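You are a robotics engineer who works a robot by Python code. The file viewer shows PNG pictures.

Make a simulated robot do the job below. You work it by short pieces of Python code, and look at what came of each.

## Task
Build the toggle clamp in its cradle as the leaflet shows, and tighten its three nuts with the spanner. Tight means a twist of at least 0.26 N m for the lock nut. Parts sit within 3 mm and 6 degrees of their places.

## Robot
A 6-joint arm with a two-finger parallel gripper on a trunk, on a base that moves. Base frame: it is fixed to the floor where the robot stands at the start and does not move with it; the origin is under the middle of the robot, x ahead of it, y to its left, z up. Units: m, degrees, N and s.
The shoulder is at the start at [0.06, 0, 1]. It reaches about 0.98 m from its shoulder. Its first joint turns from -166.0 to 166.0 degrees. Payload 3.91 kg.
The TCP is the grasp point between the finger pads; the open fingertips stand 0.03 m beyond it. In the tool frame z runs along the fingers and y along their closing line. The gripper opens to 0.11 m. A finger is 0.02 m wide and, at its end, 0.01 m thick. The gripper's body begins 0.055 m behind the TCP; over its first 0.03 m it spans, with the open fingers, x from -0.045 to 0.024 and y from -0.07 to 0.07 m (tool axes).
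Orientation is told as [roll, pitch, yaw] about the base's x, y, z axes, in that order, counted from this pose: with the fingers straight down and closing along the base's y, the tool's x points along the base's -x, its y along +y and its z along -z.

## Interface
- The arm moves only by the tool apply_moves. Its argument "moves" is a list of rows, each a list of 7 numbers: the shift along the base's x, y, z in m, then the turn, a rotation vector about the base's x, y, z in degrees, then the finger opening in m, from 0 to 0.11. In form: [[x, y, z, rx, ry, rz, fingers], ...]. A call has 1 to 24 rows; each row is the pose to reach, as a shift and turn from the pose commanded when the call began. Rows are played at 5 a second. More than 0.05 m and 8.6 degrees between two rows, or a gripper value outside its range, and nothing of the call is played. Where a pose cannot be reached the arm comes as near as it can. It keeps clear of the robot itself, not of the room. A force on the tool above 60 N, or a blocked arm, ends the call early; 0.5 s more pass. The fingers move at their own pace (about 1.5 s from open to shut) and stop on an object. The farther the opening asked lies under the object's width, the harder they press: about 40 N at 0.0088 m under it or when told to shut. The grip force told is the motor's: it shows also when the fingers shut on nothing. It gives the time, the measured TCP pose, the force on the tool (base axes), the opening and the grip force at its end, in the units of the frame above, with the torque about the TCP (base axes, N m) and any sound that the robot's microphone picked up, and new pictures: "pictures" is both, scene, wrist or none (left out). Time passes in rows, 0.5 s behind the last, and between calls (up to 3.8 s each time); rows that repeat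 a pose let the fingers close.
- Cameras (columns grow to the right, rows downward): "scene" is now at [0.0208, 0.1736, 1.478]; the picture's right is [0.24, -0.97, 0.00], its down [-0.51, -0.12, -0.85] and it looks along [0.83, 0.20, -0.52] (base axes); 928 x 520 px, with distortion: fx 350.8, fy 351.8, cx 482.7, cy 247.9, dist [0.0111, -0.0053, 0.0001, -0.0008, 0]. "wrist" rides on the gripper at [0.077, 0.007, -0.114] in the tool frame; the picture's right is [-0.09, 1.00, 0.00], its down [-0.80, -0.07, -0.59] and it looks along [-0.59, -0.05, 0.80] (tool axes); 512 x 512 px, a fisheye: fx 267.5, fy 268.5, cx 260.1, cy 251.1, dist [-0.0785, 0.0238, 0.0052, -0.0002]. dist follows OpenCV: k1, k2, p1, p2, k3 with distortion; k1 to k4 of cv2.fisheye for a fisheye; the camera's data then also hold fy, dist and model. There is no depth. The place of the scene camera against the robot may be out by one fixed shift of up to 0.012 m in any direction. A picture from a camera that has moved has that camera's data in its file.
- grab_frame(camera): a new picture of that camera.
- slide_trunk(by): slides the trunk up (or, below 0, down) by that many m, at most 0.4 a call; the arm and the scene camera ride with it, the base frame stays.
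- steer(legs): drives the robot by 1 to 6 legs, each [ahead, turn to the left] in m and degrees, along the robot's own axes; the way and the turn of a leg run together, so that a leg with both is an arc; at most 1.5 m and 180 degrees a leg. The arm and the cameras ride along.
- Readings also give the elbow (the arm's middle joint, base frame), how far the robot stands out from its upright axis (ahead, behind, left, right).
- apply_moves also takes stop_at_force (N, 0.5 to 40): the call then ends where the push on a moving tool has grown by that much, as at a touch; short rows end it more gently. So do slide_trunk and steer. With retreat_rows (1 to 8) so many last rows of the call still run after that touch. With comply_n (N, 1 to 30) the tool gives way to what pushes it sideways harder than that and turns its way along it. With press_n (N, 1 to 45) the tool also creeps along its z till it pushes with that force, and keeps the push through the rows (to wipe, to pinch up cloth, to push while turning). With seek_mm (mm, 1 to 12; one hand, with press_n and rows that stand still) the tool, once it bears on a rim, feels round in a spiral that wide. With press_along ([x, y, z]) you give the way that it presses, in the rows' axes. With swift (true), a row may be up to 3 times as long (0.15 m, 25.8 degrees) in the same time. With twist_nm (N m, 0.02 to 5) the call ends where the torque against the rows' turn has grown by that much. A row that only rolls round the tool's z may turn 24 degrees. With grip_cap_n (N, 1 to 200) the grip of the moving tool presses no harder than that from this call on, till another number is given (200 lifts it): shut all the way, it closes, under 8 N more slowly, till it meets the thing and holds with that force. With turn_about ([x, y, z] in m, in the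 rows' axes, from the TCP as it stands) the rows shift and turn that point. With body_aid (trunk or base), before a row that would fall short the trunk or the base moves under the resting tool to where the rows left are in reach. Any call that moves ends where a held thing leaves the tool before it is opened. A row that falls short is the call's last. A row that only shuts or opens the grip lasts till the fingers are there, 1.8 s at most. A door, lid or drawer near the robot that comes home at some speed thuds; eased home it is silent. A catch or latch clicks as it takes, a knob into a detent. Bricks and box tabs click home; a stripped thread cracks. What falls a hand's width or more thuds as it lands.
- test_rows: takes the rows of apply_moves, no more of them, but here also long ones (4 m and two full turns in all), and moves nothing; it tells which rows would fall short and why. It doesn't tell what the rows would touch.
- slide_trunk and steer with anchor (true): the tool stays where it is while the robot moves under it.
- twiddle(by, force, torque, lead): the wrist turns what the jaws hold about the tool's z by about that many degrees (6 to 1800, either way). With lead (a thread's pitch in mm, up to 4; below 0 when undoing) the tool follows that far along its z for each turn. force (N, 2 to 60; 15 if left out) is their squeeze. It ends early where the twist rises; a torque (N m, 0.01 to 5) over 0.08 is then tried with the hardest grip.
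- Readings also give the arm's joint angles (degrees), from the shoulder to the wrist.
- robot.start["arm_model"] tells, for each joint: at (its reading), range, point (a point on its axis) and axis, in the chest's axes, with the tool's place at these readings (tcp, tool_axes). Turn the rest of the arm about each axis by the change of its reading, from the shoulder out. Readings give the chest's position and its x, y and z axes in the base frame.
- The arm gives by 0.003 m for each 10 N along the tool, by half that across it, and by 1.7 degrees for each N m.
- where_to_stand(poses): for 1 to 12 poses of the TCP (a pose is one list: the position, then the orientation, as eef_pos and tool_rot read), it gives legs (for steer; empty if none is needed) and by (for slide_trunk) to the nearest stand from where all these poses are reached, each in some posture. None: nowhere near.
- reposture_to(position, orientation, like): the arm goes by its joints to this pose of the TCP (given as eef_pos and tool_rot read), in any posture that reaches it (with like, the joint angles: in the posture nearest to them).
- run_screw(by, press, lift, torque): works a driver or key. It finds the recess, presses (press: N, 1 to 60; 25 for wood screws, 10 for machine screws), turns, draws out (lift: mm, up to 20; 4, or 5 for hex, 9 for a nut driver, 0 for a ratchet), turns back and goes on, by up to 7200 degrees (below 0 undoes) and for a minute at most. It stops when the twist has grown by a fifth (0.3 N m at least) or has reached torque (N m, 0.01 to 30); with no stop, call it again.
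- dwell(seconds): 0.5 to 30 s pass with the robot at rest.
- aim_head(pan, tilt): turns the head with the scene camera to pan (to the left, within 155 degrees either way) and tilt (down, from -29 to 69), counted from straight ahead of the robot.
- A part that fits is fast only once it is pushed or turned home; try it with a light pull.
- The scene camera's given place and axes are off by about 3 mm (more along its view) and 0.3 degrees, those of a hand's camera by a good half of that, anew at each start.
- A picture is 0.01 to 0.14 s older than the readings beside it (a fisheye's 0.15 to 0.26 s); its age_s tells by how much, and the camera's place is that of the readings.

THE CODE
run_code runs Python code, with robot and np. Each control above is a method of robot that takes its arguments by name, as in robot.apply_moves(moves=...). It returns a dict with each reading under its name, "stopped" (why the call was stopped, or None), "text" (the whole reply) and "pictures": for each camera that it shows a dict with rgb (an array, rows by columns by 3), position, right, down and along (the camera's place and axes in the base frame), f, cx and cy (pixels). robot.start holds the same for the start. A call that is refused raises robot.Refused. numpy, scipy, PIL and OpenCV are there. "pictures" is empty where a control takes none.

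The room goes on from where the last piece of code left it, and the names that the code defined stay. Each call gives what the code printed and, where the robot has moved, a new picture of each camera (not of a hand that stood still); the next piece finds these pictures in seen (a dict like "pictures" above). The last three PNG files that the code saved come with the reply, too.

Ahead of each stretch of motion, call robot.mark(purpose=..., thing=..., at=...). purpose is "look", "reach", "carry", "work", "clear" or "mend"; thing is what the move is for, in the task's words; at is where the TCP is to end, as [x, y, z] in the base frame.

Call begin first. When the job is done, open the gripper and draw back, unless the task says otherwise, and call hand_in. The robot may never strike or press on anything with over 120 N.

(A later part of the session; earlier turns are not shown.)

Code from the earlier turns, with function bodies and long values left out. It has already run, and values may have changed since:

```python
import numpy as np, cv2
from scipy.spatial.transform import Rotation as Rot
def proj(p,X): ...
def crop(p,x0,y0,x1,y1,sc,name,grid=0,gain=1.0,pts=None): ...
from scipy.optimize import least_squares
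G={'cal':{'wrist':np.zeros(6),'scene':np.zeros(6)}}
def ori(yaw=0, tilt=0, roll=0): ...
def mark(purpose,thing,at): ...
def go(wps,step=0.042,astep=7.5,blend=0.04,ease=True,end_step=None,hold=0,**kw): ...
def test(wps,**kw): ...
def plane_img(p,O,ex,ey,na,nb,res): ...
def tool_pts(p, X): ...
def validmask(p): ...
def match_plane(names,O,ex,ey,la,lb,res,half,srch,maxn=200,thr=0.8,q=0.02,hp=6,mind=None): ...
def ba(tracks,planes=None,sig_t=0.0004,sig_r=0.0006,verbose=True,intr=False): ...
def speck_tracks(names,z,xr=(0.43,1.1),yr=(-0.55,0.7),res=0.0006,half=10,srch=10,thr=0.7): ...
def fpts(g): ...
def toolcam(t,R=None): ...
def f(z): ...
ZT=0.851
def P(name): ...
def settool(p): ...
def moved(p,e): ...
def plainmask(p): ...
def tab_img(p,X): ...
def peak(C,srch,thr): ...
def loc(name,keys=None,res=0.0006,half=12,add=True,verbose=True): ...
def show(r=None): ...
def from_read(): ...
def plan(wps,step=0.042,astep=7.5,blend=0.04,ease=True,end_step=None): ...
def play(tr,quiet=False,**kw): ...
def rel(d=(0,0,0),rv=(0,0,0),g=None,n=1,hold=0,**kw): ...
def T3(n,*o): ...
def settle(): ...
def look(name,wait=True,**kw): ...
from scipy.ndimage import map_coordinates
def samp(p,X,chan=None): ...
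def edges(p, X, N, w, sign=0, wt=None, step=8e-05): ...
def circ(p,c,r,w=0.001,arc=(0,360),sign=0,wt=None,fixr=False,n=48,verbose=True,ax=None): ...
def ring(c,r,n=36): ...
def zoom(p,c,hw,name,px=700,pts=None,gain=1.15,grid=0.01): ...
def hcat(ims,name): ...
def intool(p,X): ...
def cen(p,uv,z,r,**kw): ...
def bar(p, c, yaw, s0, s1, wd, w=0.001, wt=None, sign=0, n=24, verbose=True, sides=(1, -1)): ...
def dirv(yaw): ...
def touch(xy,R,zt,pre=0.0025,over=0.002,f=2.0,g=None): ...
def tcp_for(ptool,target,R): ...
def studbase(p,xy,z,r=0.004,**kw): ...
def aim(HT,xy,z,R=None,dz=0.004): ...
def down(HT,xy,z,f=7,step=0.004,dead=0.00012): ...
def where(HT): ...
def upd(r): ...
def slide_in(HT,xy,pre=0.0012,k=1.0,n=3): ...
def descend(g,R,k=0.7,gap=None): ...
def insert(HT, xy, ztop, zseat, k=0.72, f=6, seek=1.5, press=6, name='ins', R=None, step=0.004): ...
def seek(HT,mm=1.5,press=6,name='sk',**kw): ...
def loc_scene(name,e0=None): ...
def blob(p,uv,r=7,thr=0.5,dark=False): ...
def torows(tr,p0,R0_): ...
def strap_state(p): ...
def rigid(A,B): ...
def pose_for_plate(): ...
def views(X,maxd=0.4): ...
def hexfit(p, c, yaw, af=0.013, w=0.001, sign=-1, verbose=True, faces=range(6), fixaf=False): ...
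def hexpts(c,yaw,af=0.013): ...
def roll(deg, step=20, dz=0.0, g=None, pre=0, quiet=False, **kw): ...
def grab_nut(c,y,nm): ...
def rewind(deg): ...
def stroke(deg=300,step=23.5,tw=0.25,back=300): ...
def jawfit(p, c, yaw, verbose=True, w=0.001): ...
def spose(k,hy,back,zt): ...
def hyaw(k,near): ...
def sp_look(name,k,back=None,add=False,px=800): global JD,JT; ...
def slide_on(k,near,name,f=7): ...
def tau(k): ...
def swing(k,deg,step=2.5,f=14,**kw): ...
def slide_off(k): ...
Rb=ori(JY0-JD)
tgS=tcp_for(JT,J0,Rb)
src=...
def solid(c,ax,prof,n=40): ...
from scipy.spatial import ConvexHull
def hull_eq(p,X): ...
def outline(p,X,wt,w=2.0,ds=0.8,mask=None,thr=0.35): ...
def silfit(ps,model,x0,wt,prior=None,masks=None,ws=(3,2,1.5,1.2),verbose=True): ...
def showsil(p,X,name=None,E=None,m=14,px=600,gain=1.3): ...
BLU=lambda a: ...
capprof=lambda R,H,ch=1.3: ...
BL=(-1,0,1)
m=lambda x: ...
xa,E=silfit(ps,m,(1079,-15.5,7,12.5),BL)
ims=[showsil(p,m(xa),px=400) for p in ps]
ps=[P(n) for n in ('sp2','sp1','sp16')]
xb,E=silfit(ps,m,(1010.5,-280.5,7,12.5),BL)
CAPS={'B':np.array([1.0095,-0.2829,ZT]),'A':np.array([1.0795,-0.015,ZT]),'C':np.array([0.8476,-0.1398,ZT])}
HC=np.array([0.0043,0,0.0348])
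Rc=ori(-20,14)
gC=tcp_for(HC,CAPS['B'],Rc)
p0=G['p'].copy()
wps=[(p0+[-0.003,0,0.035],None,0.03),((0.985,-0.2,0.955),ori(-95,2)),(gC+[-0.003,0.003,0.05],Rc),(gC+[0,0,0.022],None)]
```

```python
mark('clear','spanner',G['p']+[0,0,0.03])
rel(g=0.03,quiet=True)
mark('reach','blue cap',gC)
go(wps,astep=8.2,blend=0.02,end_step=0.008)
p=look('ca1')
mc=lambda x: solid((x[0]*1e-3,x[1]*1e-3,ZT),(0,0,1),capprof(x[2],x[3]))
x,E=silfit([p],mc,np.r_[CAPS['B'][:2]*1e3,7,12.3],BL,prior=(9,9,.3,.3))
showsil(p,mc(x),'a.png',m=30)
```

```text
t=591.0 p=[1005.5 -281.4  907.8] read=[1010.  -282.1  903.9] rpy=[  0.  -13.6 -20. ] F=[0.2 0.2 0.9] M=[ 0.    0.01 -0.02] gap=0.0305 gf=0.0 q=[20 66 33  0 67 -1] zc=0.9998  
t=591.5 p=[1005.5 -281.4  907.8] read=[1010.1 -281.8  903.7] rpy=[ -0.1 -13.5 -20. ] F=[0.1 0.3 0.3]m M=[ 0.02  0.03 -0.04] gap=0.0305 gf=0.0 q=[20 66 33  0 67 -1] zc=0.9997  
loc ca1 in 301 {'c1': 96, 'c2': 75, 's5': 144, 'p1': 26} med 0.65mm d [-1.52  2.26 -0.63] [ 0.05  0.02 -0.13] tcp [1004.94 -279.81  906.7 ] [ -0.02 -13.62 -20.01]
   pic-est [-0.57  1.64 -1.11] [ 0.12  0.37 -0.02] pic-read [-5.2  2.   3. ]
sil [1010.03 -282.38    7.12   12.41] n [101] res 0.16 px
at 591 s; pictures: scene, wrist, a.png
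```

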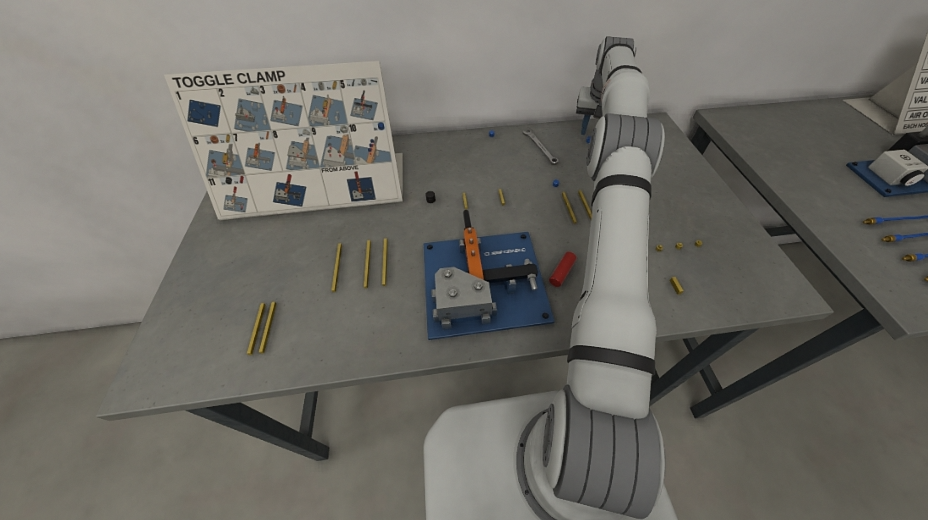

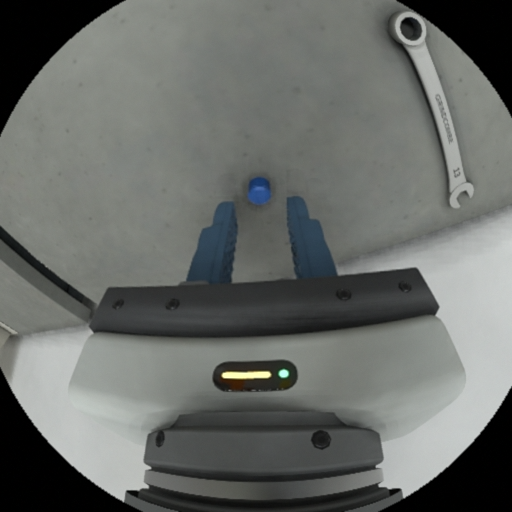

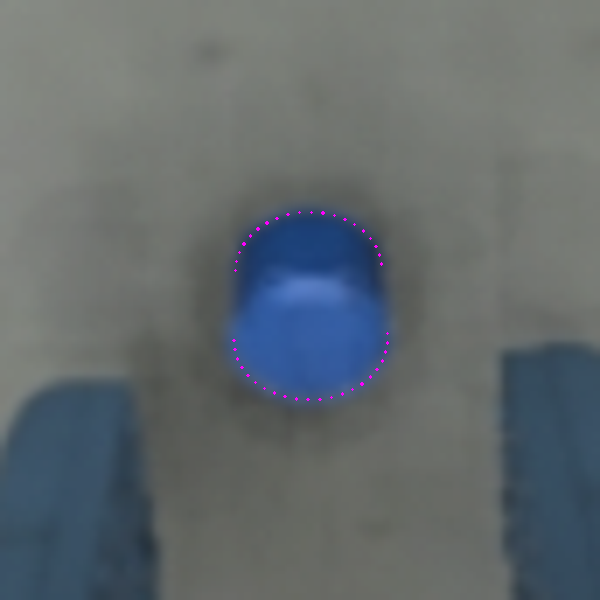

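```python
def grab_cap(x,Rc,HC,nm):
    c=np.array([x[0]*1e-3,x[1]*1e-3,ZT]); g=tcp_for(HC,c,Rc)
    descend(g,Rc,k=0.75,gap=0.024)
    rel(g=0.0,quiet=True)
    p=look(nm,add=False)
    x0=np.r_[where(HC)[:2]*1e3,7.05,12.35]
    x,E=silfit([p],mc,x0,BL,prior=(9,9,.1,.2),masks=[validmask(p)|capmask(p,mc(x0))])
    showsil(p,mc(x),'a.png',m=30)
    b=np.array([x[0]*1e-3,x[1]*1e-3,ZT]); HT=intool(p,b); AX=np.array([0,0,1.])@p['tR']; print('HT',np.round(HT*1e3,2),'AX',AX)
    return HT,AX
def capmask(p,X,hw=0.0048):
    # the strip between the pads
    m=np.zeros(p['rgb'].shape[:2],np.uint8); Y=[(x,y,z) for x in(-0.02,0.025) for y in(-hw,hw) for z in(0.015,0.04)]
    cv2.fillConvexPoly(m,cv2.convexHull(np.round(proj(p,tool_pts(p,Y))).astype(np.int32)),1); return m
HT,AX=grab_cap(x,Rc,HC,'ca2')
```

```text
t=592.7 p=[1005.8 -280.6  885.8] read=[1011.4 -283.7  886.3] rpy=[  0.  -14.1 -19.9] F=[-0.5 -0.2 -0.2] M=[0.   0.   0.01] gap=0.0244 gf=0.1 q=[20 67 35  0 64 -1] zc=0.9997  
t=593.9 p=[1005.8 -280.6  885.8] read=[1009.8 -282.6  886. ] rpy=[ -0.1 -14.  -19.9] F=[0.1 0.1 0.2]m M=[-0.02  0.01  0.01] gap=0.0136 gf=40.3 q=[20 67 35  0 64 -1] zc=0.9997  
loc ca2 in 461 {'ca1': 416, 'c1': 92, 's5': 9, 'p1': 24, 'c2': 8} med 0.25mm d [-2.9   1.69 -0.95] [ 0.11 -0.01 -0.12] tcp [1005.5  -280.98  887.59] [  0.07 -14.14 -20.03]
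   pic-est [-0.26 -0.33  1.78] [ 0.02 -0.16 -0.01] pic-read [-4.28  1.66  1.59]
sil [1009.48 -282.44    6.39   14.24] n [63] res 0.13 px
HT [ 4.84 -0.05 36.51] AX [-0.2443  0.0013 -0.9697]
at 594 s; pictures: scene, wrist, a.png
```

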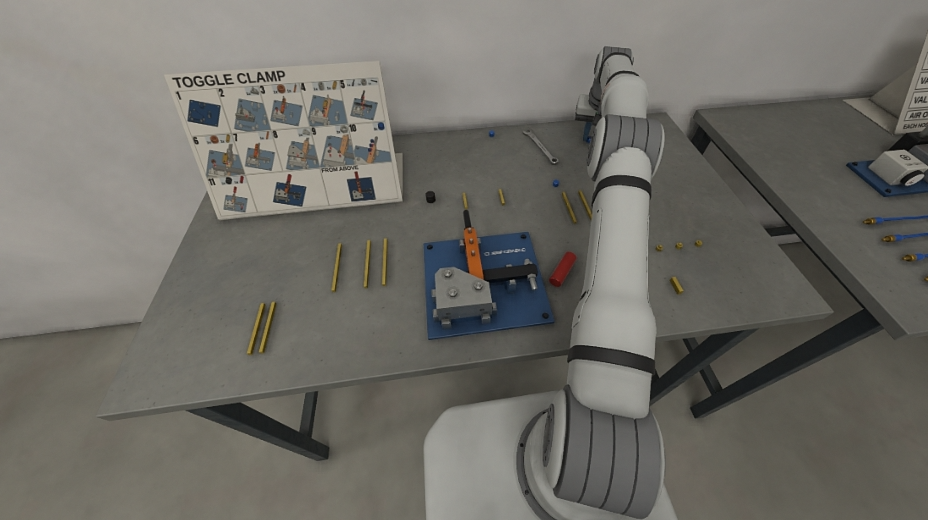

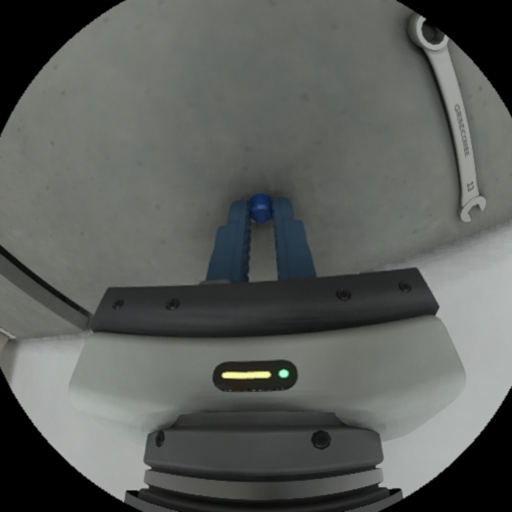

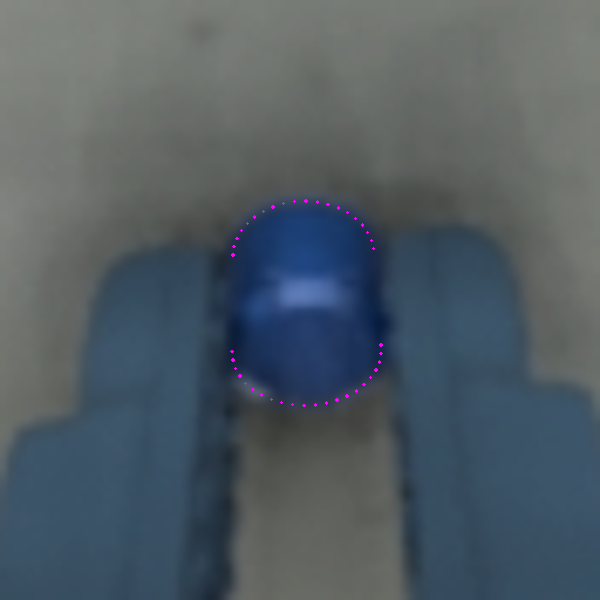

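```python
def cap_in_hand(p,xy):
    m2=lambda x: mc((x[0],x[1],7.12,12.4)); x,E=silfit([p],m2,np.array(xy)*1e3,BL,masks=[capmask(p,None,0.0045)])
    HT=intool(p,np.array([x[0]*1e-3,x[1]*1e-3,ZT])); print('HT',np.round(HT*1e3,2)); HT[1]=0.0001; return HT
HT=cap_in_hand(P('ca2'),(1.010,-0.2825))
PIN=np.array([(0.6172,0.0981),(0.6472,0.0978),(0.6752,0.0975)])
def pins(p,ks=(0,1,2)): return [circ(p,np.r_[PIN[k],0.921],0.0029,w=0.001,sign=-1,wt=(0,0,1))[0] for k in ks]
for n in ('sp12','sp14','sp15','sp8','n20'): print(n); pins(P(n))
def upright(AX,yaw):
    # hand pose in which the held axis AX (tool axes) is vertical
    R=ori(yaw,np.degrees(np.arctan2(-AX[0],-AX[2]))); a=R@AX; return Rot.from_rotvec(np.cross(a,[0,0,1.])).as_matrix()@R
Rq=upright(AX,0); tg=tcp_for(HT,np.r_[PIN[2],0.930],Rq)
mark('carry','blue cap',tcp_for(HT,np.r_[PIN[2],0.912],Rq))
p0=G['p'].copy()
go([(p0+[-0.006,0.003,0.04],None),((0.83,-0.08,0.995),upright(AX,-10)),(tg+[0.004,-0.006,0.028],Rq),(tg,None)],blend=0.03,end_step=0.005)
p=look('ca3'); print(where(HT)*1e3); pp=pins(p)
crop(p,190,90,330,260,6,'a.png',gain=1.2,pts=proj(p,np.vstack([ring(np.r_[s,0.921],0.0029,12) for s in PIN]+[ring(where(HT),0.007,20)])))
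```

```text
sil [1010.32 -282.69] n [50] res 0.18 px
HT [ 3.99 -0.   36.73]
sp12
circ [616.5   97.52 921.  ] d 5.62 n 48 res 0.02
circ [646.46  97.34 921.  ] d 5.72 n 48 res 0.07
circ [674.2   97.21 921.  ] d 5.69 n 48 res 0.05
sp14
circ [616.65  97.49 921.  ] d 5.66 n 48 res 0.04
circ [646.38  97.24 921.  ] d 5.63 n 48 res 0.05
circ [674.35  96.97 921.  ] d 5.82 n 48 res 0.07
sp15
circ [616.56  97.62 921.  ] d 5.68 n 48 res 0.05
circ [646.41  97.31 921.  ] d 5.69 n 48 res 0.07
circ [674.54  97.14 921.  ] d 5.65 n 43 res 0.08
sp8
circ [616.95  97.81 921.  ] d 5.58 n 48 res 0.04
circ [646.78  97.56 921.  ] d 5.49 n 48 res 0.04
circ [674.67  97.37 921.  ] d 5.60 n 48 res 0.06
n20
circ [616.97  97.84 921.  ] d 5.61 n 48 res 0.06
circ [646.9   97.59 921.  ] d 5.60 n 48 res 0.03
circ [674.78  97.39 921.  ] d 5.55 n 48 res 0.06
t=598.1 p=[670.1  97.4 966.6] read=[676.   96.7 964.5] rpy=[ -0.2 -13.8   0.1] F=[-0.1  0.8 -0.2] M=[-0.02  0.01 -0.03] gap=0.0136 gf=40.1 q=[-15   7 127  -7  33  20] zc=0.9997  
t=598.6 p=[670.1  97.4 966.6] read=[676.7  97.8 965. ] rpy=[ -0.2 -13.8   0.1] F=[-0.1 -0.  -0.5]m M=[-0.01  0.03  0.  ] gap=0.0136 gf=39.8 q=[-15   7 127  -7  33  20] zc=0.9997  
loc ca3 in 465 {'h3': 156, 'l3': 99, 's5': 170, 'cr1': 45, 'b4': 38, 'w3': 11} med 0.54mm d [-1.7  -1.68 -0.85] [ 0.1  -0.01 -0.24] tcp [672.92  95.18 966.59] [ -0.1  -13.9    0.02]
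   pic-est [ 2.82 -2.18  0.  ] [-0.17  0.24 -0.01] pic-read [-3.76 -2.6   1.59]
[677.8662  95.2131 929.9791]
circ [616.04  97.53 921.  ] d 5.80 n 42 res 0.06
circ [646.32  97.3  921.  ] d 5.71 n 48 res 0.12
circ [673.19  98.24 921.  ] d 5.68 n 39 res 0.09
at 599 s; pictures: scene, wrist, a.png
```

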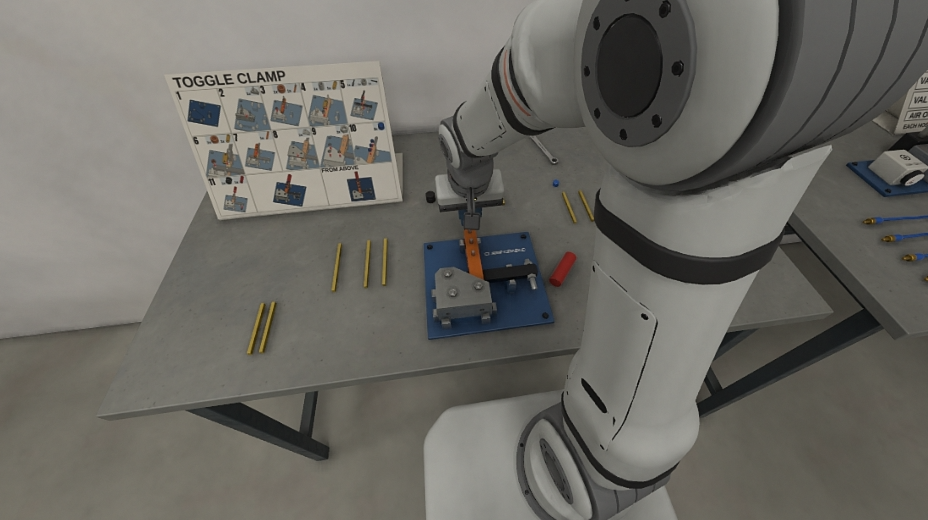

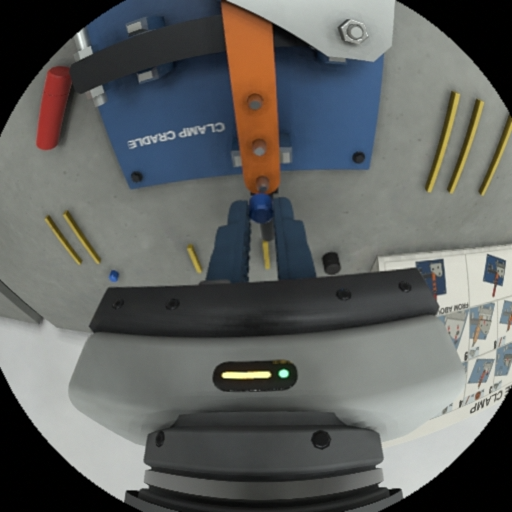

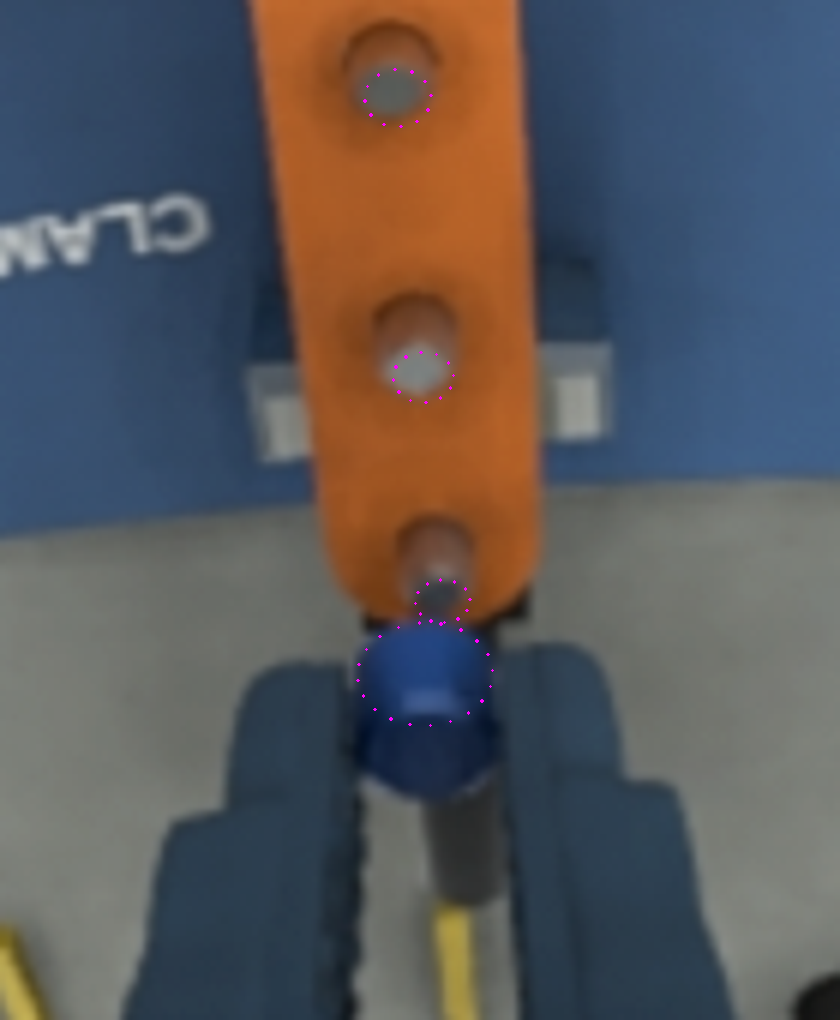

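```python
PIN=np.array([(0.6164,0.09755),(0.64635,0.0973),(0.67435,0.09705)])
h=insert(HT,PIN[2],0.921,0.912,k=0.8,f=5,name='ca4',R=Rq,step=0.003)
p=P('ca4'); pins(p,(0,1))
crop(p,190,110,330,260,6,'a.png',gain=1.2,pts=proj(p,np.vstack([ring(np.r_[PIN[2],0.912],0.004,12)]+[ring(where(HT),0.007,20)])))
```

```text
corr [-2.94  1.38]
t=600.8 p=[669.1  95.8 951.1] read=[672.9  98.4 949.5] rpy=[  0.4 -14.4  -0.1] F=[-2.5  3.2  1.5] M=[0.13 0.08 0.02] gap=0.0136 gf=40.1 q=[-15   8 129  -7  30  20] zc=0.9998 STOP:stopped in row 8: the force on the tool changed by as much as was asked; the commanded pose now lies on the row's line, as far along as the tool got ["stopped in row 8: the force on the tool changed by as much as was asked; the commanded pose now lies on the row's line, as far along as the tool got"]
t=601.3 p=[669.1  95.8 951.1] read=[672.9  98.4 949.5] rpy=[  0.4 -14.4  -0.1] F=[-2.   3.2  1.3]m M=[0.12 0.07 0.01] gap=0.0136 gf=40.0 q=[-15   8 129  -7  30  20] zc=0.9998  
loc ca4 in 500 {'h3': 172, 'l3': 111, 's5': 160, 'cr1': 46, 'b4': 43, 'w3': 15} med 0.52mm d [-0.95 -1.9  -0.4 ] [ 0.07  0.03 -0.23] tcp [669.08  96.08 950.96] [  0.52 -14.36  -0.12]
   pic-est [-0.06  0.26 -0.13] [0.02 0.14 0.07] pic-read [-3.81 -2.34  1.46]
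at [674.32  96.51 914.4 ]
circ [616.12  97.97 921.  ] d 6.24 n 41 res 0.10
circ [646.43  97.22 921.  ] d 5.58 n 48 res 0.05
at 601 s; pictures: scene, wrist, a.png
```

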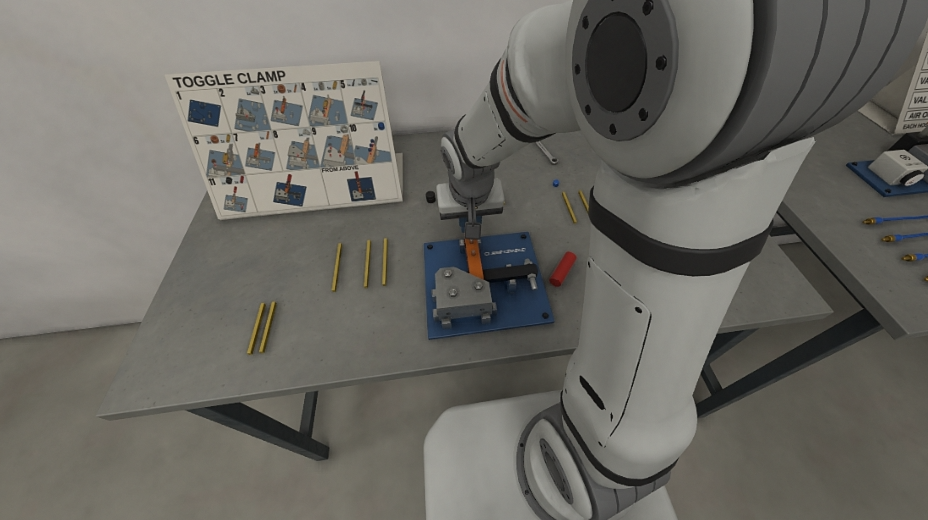

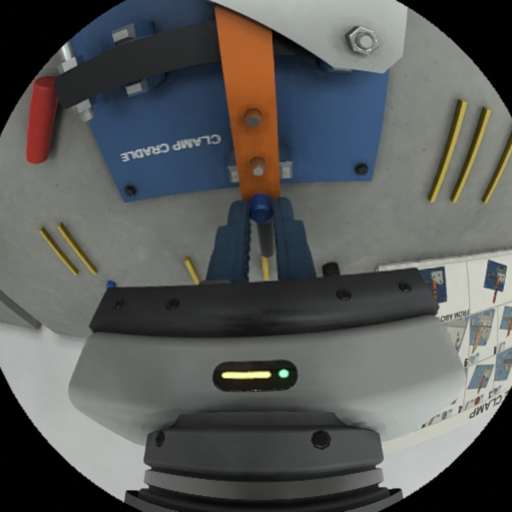

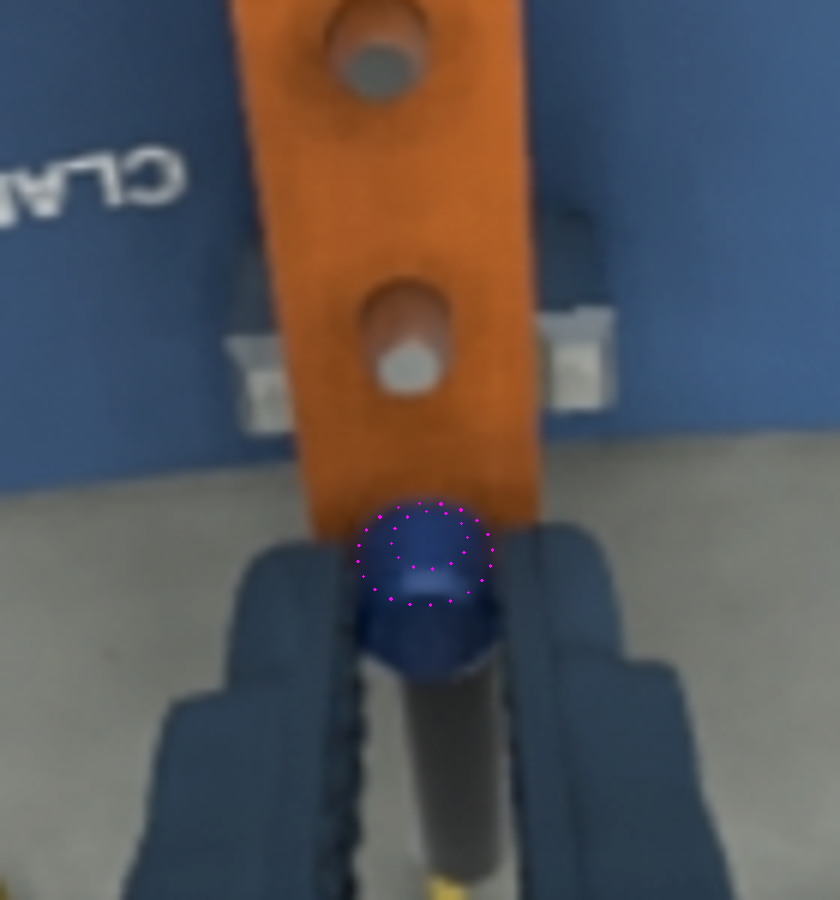

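```python
mark('work','blue cap',tcp_for(HT,np.r_[PIN[2],0.912],Rq))
r=rel(d=(-0.0003,0.0005,-0.012),n=8,stop_at_force=22)
print([ (k,r[k]) for k in r if 'sound' in k or 'hear' in k])
p=look('ca5',add=False); print(where(HT)*1e3)
crop(p,190,110,330,260,6,'a.png',gain=1.2,pts=proj(p,np.vstack([ring(np.r_[PIN[2],0.912],0.007,12)]+[ring(where(HT),0.007,20)])))
```

```text
t=603.7 p=[667.5  95.7 948.3] read=[671.3  98.1 946.8] rpy=[  0.7 -14.5  -0.1] F=[-2.4  2.6  1.9] M=[0.09 0.05 0.03] gap=0.0136 gf=39.5 q=[-15   8 129  -6  29  20] zc=0.9996 STOP:stopped in row 8: the force on the tool changed by as much as was asked; the commanded pose now lies on the row's line, as far along as the tool got ['heard: snap', "stopped in row 8: the force on the tool changed by as much as was asked; the commanded pose now lies on the row's line, as far along as the tool got"]
[('heard', 'snap')]
t=604.2 p=[667.5  95.7 948.3] read=[671.3  98.2 946.8] rpy=[  0.4 -14.7   0. ] F=[-1.1  3.1  2.8]m M=[ 0.11 -0.05 -0.01] gap=0.0136 gf=39.9 q=[-15   8 129  -7  29  21] zc=0.9998  
loc ca5 in 472 {'h3': 165, 'l3': 108, 's5': 149, 'cr1': 51, 'b4': 48, 'w3': 10} med 0.53mm d [-0.78 -2.11 -1.58] [ 0.01  0.06 -0.15] tcp [668.57  96.77 949.67] [  0.45 -14.74  -0.06]
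   pic-est [1.06 1.04 1.41] [-0.36 -0.29 -0.03] pic-read [-2.69 -1.42  2.87]
[674.056   97.1544 913.1371]
at 604 s; pictures: scene, wrist, a.png
```

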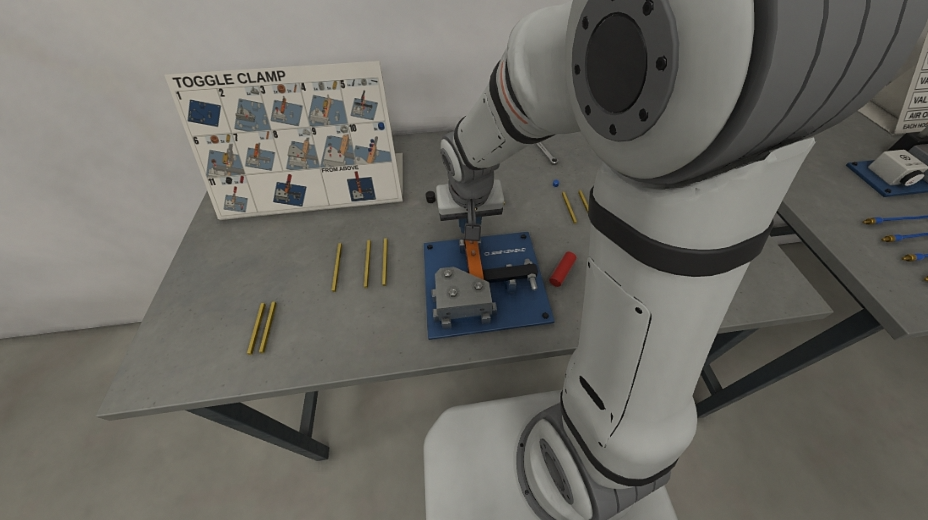

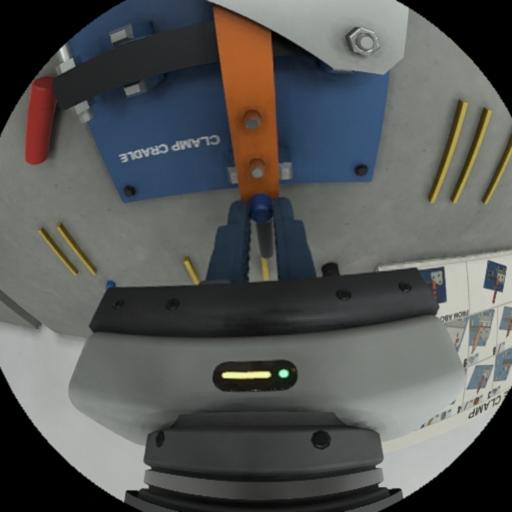

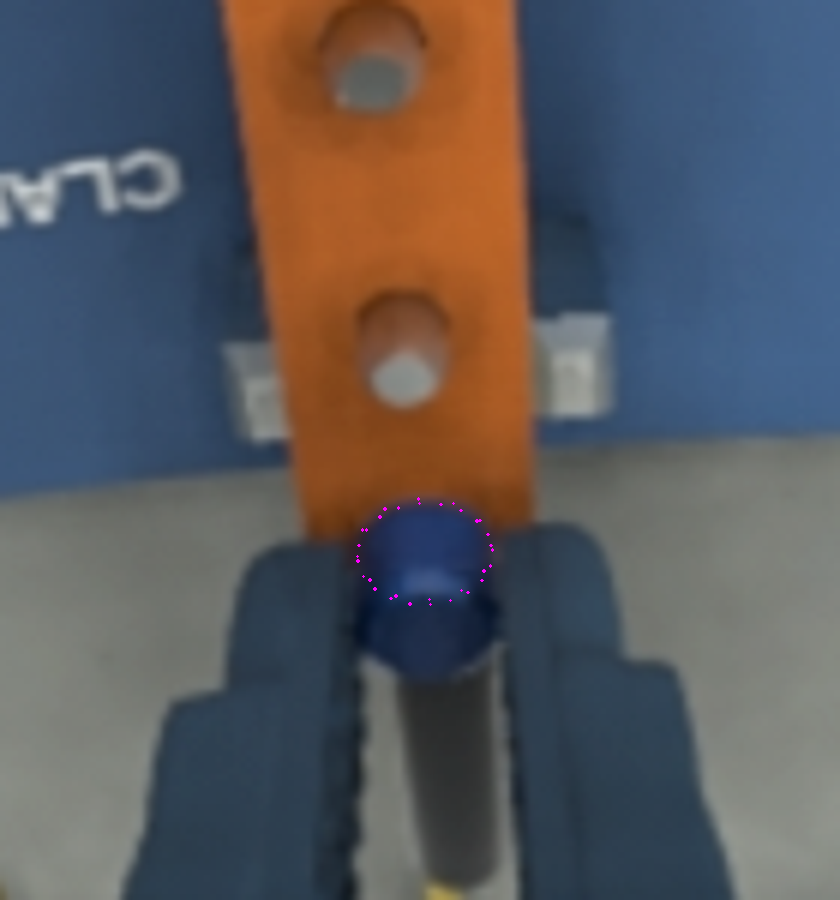

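```python
def pull(d,n=3):
    z0=G['mp'].copy(); r=rel(d=d,n=n,hold=2); print('moved',np.round((G['mp']-z0)*1e3,1)); return r
r=pull((0,0.0003,0.0022))
```

```text
t=605.2 p=[668.6  97.1 951.9] read=[671.3  98.3 946.8] rpy=[  0.4 -14.6   0. ] F=[ 0.4  3.1 -2.3]m M=[ 0.12 -0.06 -0.01] gap=0.0136 gf=40.2 q=[-15   8 129  -7  29  21] zc=0.9998  
moved [0.  0.1 0. ]
at 605 s; pictures: scene, wrist
```

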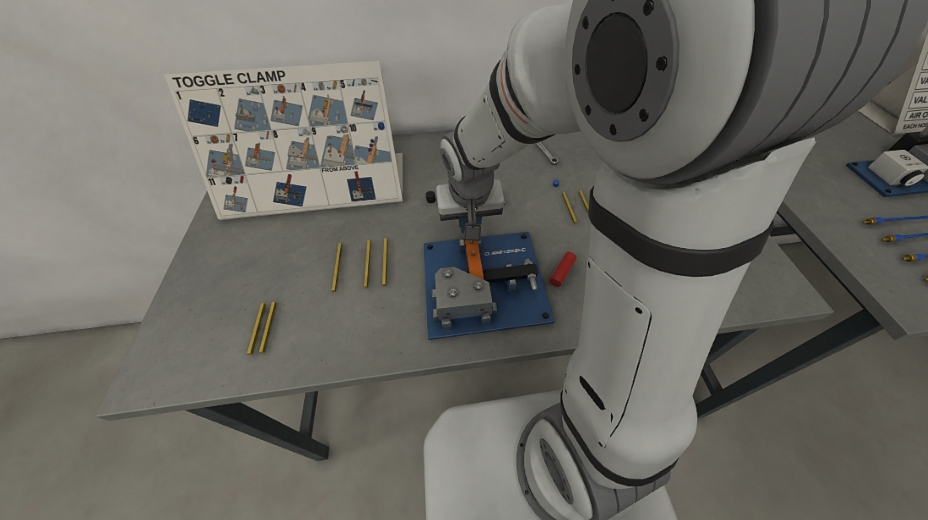

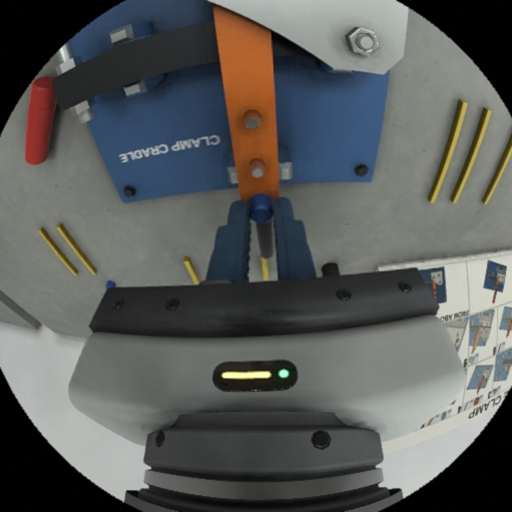

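```python
def to_cap(key,Rc,HC,nm,via):
    gC=tcp_for(HC,CAPS[key],Rc); p0=G['p'].copy()
    mark('clear','blue cap',p0+[0,0,0.025]); rel(g=0.028,quiet=True)
    mark('reach','blue cap',gC)
    go([(p0+[0,0,0.025],None,0.028),(via,None),(gC+[-0.01,0.003,0.05],Rc),(gC+[0,0,0.022],None)],blend=0.025,end_step=0.008)
    p=look(nm)
    x,E=silfit([p],mc,np.r_[CAPS[key][:2]*1e3,7.1,12.4],BL,prior=(9,9,.2,.2))
    showsil(p,mc(x),'a.png',m=30); return x
Rc=ori(-1,14)
x=to_cap('A',Rc,HC,'cb1',(0.88,0.04,0.985))
```

```text
t=609.4 p=[1075.3  -14.9  907.8] read=[1074.1  -13.   911.1] rpy=[ -0.  -13.7  -0.8] F=[0.1 0.5 0.2] M=[ 0.01 -0.03  0.03] gap=0.0277 gf=0.0 q=[ 1 76 12  0 79  0] zc=0.9959  ['out of reach, approached as far as the arm can: row 15 (row 15: the arm is stretched; short by 0.009 m and 0.0 degrees)']
t=609.9 p=[1075.3  -14.9  907.8] read=[1074.   -12.9  911.5] rpy=[ -0.  -13.7  -0.8] F=[ 0.2 -0.2 -0.4]m M=[-0.01  0.03 -0.02] gap=0.0277 gf=0.1 q=[ 1 76 12  0 79  0] zc=0.9959  
loc cb1 in 395 {'c1': 180, 'c2': 162, 'k1': 91, 'm1': 38, 'm2': 29, 's5': 22} med 0.37mm d [-3.81  0.3  -0.15] [ 0.17 -0.01 -0.07] tcp [1067.94  -14.43  913.61] [  0.16 -13.75  -0.85]
   pic-est [-7.31  0.49  5.8 ] [0.16 0.24 0.18] pic-read [-6.09 -1.56  2.11]
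sil [1079.88  -15.07    7.09   12.38] n [96] res 0.14 px
at 610 s; pictures: scene, wrist, a.png
```

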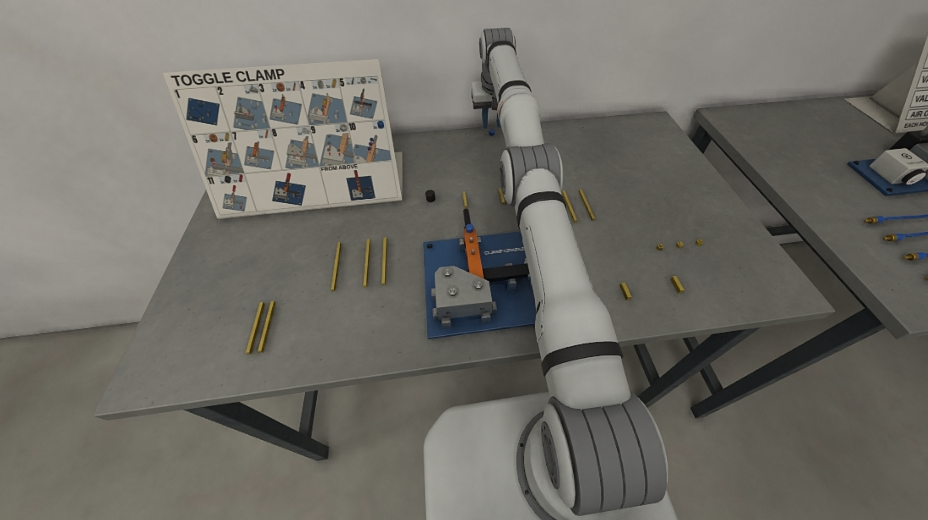

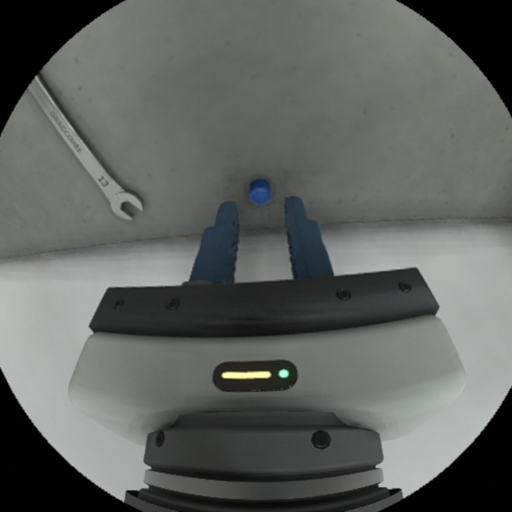

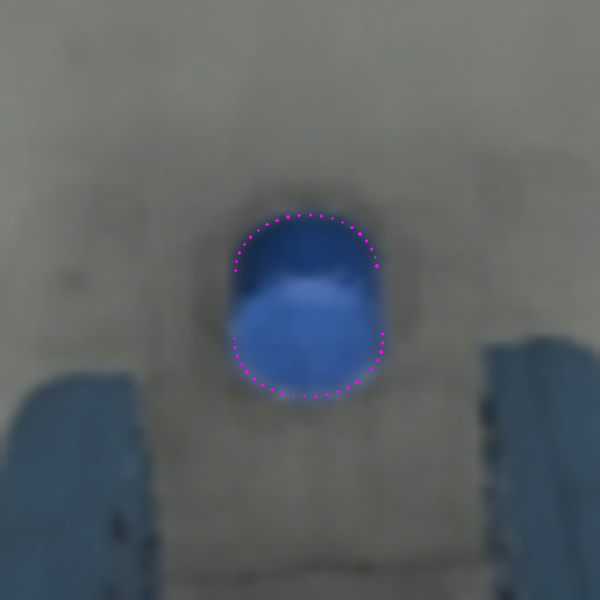

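```python
print(robot.test_rows(moves=[[0,0,0,0,0,0,0.028]])['text'])
HC2=np.array([0.005,0,0.0352]); Rc=ori(-1,18); CAPS['A'][:2]=x[:2]*1e-3
gC=tcp_for(HC2,CAPS['A'],Rc); print(gC)
test([(gC+[0,0,0.016],Rc),(gC,None)],step=0.012,astep=3)
```

```text
every row is in reach
[ 1.0738 -0.015   0.886 ]
rows 5 ik err 0.0000 end [ 1. 66. 36. -0. 60.  0.] min [ 1. 66. 28. -0. 60. -0.] max [ 1. 68. 36.  0. 69.  0.]
every row is in reach
at 610 s; pictures: scene, wrist
```

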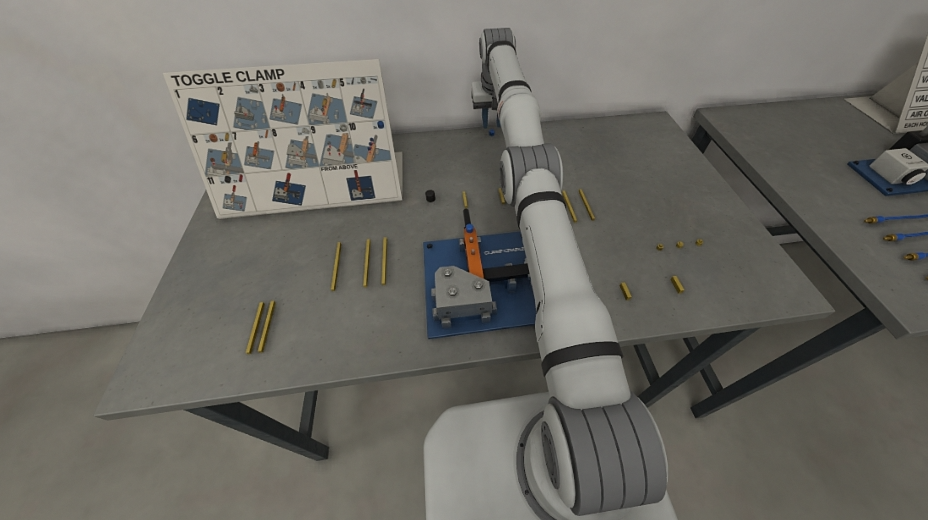

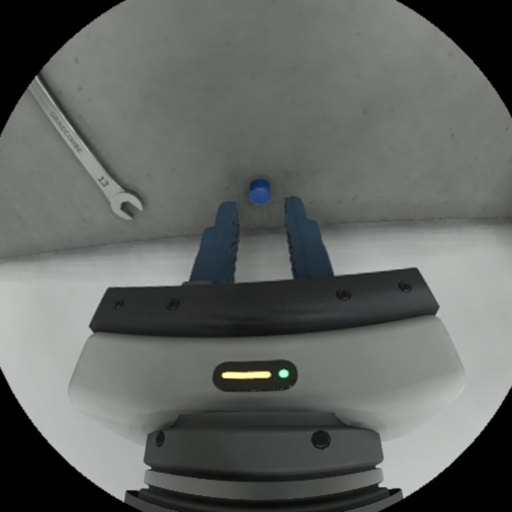

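```python
go([(gC+[0,0,0.011],Rc)],step=0.012,astep=3,end_step=0.005)
p=look('cb2')
x,E=silfit([p],mc,np.r_[CAPS['A'][:2]*1e3,7.1,12.4],BL,prior=(9,9,.2,.2))
def grab_cap(x,Rc,HC,nm):
    c=np.array([x[0]*1e-3,x[1]*1e-3,ZT]); g=tcp_for(HC,c,Rc)
    descend(g,Rc,k=0.75,gap=0.024)
    rel(g=0.0,quiet=True)
    p=look(nm,add=False)
    HT=cap_in_hand(p,[c[0],c[1]]); AX=np.array([0,0,1.])@p['tR']
    showsil(p,solid(tool_pts(p,HT),(0,0,1),capprof(7.1,12.4)),'a.png',m=30)
    return HT,AX
HT,AX=grab_cap(x,Rc,HC2,'cb3')
```

```text
t=611.1 p=[1073.8  -15.   897. ] read=[1079.9  -14.4  895.4] rpy=[ -0.6 -17.6  -1.2] F=[0.2 0.  0.1] M=[-0.   -0.04  0.  ] gap=0.0277 gf=0.1 q=[ 1 68 30 -1 64  1] zc=0.9974  
t=611.6 p=[1073.8  -15.   897. ] read=[1080.   -14.4  895.4] rpy=[ -0.6 -17.6  -1.2] F=[ 0.   0.1 -0.3]m M=[ 0.01 -0.01 -0.01] gap=0.0277 gf=0.0 q=[ 1 68 30 -1 64  1] zc=0.9973  
loc cb2 in 432 {'c1': 146, 'c2': 136, 'cb1': 223, 'm1': 29, 'm2': 21, 's5': 1} med 0.32mm d [-3.15 -0.04 -0.82] [ 0.1   0.06 -0.21] tcp [1073.85  -15.08  897.35] [ -0.36 -17.79  -1.22]
   pic-est [ 0.1  -0.11  0.32] [-0.34  0.21 -0.33] pic-read [-6.18 -0.66  1.95]
sil [1079.9   -15.04    7.11   12.69] n [108] res 0.13 px
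t=613.0 p=[1073.8  -15.   886. ] read=[1079.7  -14.4  883.6] rpy=[ -0.1 -17.8  -0.7] F=[ 0.5 -0.6 -0.1] M=[ 0.01  0.01 -0.01] gap=0.0235 gf=0.1 q=[ 1 69 32  0 62  0] zc=0.9974  
t=614.0 p=[1073.8  -15.   886. ] read=[1080.   -14.4  883.4] rpy=[ -0.1 -17.8  -0.7] F=[ 0.1 -0.2  0.7]m M=[-0.02  0.02  0.04] gap=0.0136 gf=39.3 q=[ 1 69 32  0 62  0] zc=0.9974  
loc cb3 in 371 {'cb1': 197, 'c1': 115, 'c2': 118, 'm1': 24, 'm2': 18, 's5': 2} med 0.31mm d [-4.15  0.36  0.51] [ 0.16  0.   -0.18] tcp [1074.1   -15.43  885.82] [  0.1  -18.01  -0.83]
   pic-est [ 0.3  -0.46 -0.2 ] [ 0.09 -0.01  0.2 ] pic-read [-5.93 -1.01  2.42]
sil [1080.03  -15.48] n [49] res 0.17 px
HT [ 5.13 -0.01 34.94]
at 614 s; pictures: scene, wrist, a.png
```

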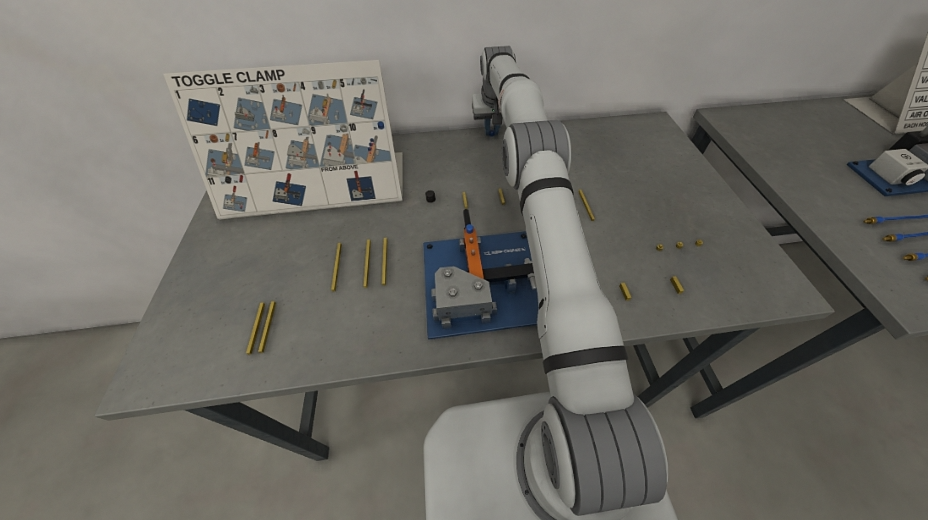

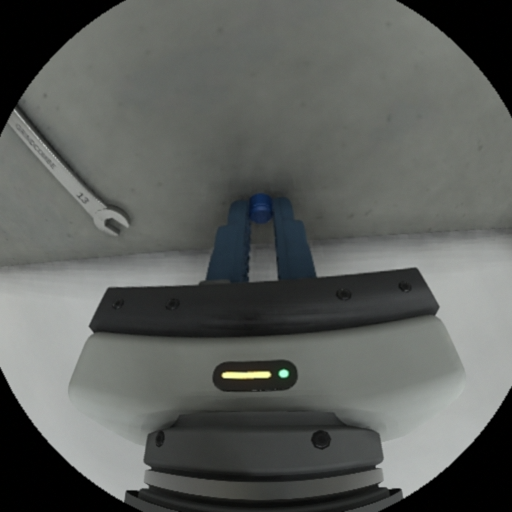

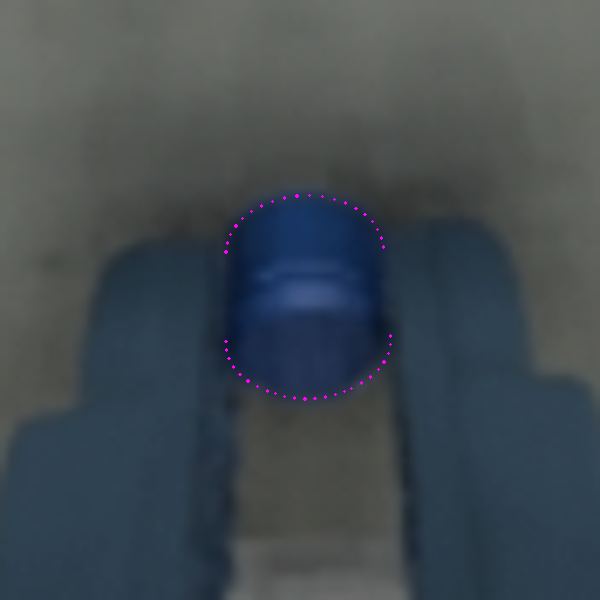

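```python
def cap_over(k,via,nm,bias=(0,0)):
    global Rq
    Rq=upright(AX,0); tg=tcp_for(HT,np.r_[PIN[k]+bias,0.931],Rq)
    mark('carry','blue cap',tcp_for(HT,np.r_[PIN[k],0.912],Rq))
    p0=G['p'].copy()
    go([(p0+[-0.008,0.002,0.035],None),(via,Rq),(tg+[0.004,-0.002,0.028],Rq),(tg,None)],blend=0.03,end_step=0.005)
    p=look(nm,add=False); print(where(HT)*1e3); pp=pins(p,range(k+1))
    crop(p,190,90,330,260,6,'a.png',gain=1.2,pts=proj(p,np.vstack([ring(np.r_[s,0.921],0.0029,12) for s in PIN]+[ring(where(HT),0.007,20)])))
cap_over(1,(0.86,0.045,0.99),'cb4')
```

```text
t=617.7 p=[640.4  97.1 965.8] read=[643.9  98.9 962.7] rpy=[  0.1 -17.8  -0.3] F=[1.2 0.5 0.2] M=[-0.01 -0.03  0.01] gap=0.0136 gf=40.1 q=[-17   2 134 -11  28  27] zc=0.9973  
t=618.2 p=[640.4  97.1 965.8] read=[643.9  98.8 963.1] rpy=[  0.1 -17.8  -0.3] F=[-0.4 -0.4 -0.2]m M=[ 0.01 -0.01 -0.01] gap=0.0136 gf=39.5 q=[-17   2 134 -11  28  27] zc=0.9973  
loc cb4 in 542 {'h3': 204, 'l3': 116, 'cr1': 81, 'w3': 13, 's5': 149, 'b4': 27} med 0.45mm d [ 0.43 -1.01 -1.13] [-0.01 -0.05 -0.12] tcp [641.31  97.08 966.43] [  0.08 -17.93  -0.38]
   pic-est [ 0.89 -0.06  0.61] [-0.01  0.08 -0.36] pic-read [-2.6  -1.73  3.33]
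[647.187   97.1918 931.6038]
circ [616.38  97.54 921.  ] d 5.70 n 47 res 0.06
circ [646.11  97.31 921.  ] d 6.06 n 42 res 0.05
at 618 s; pictures: scene, wrist, a.png
```

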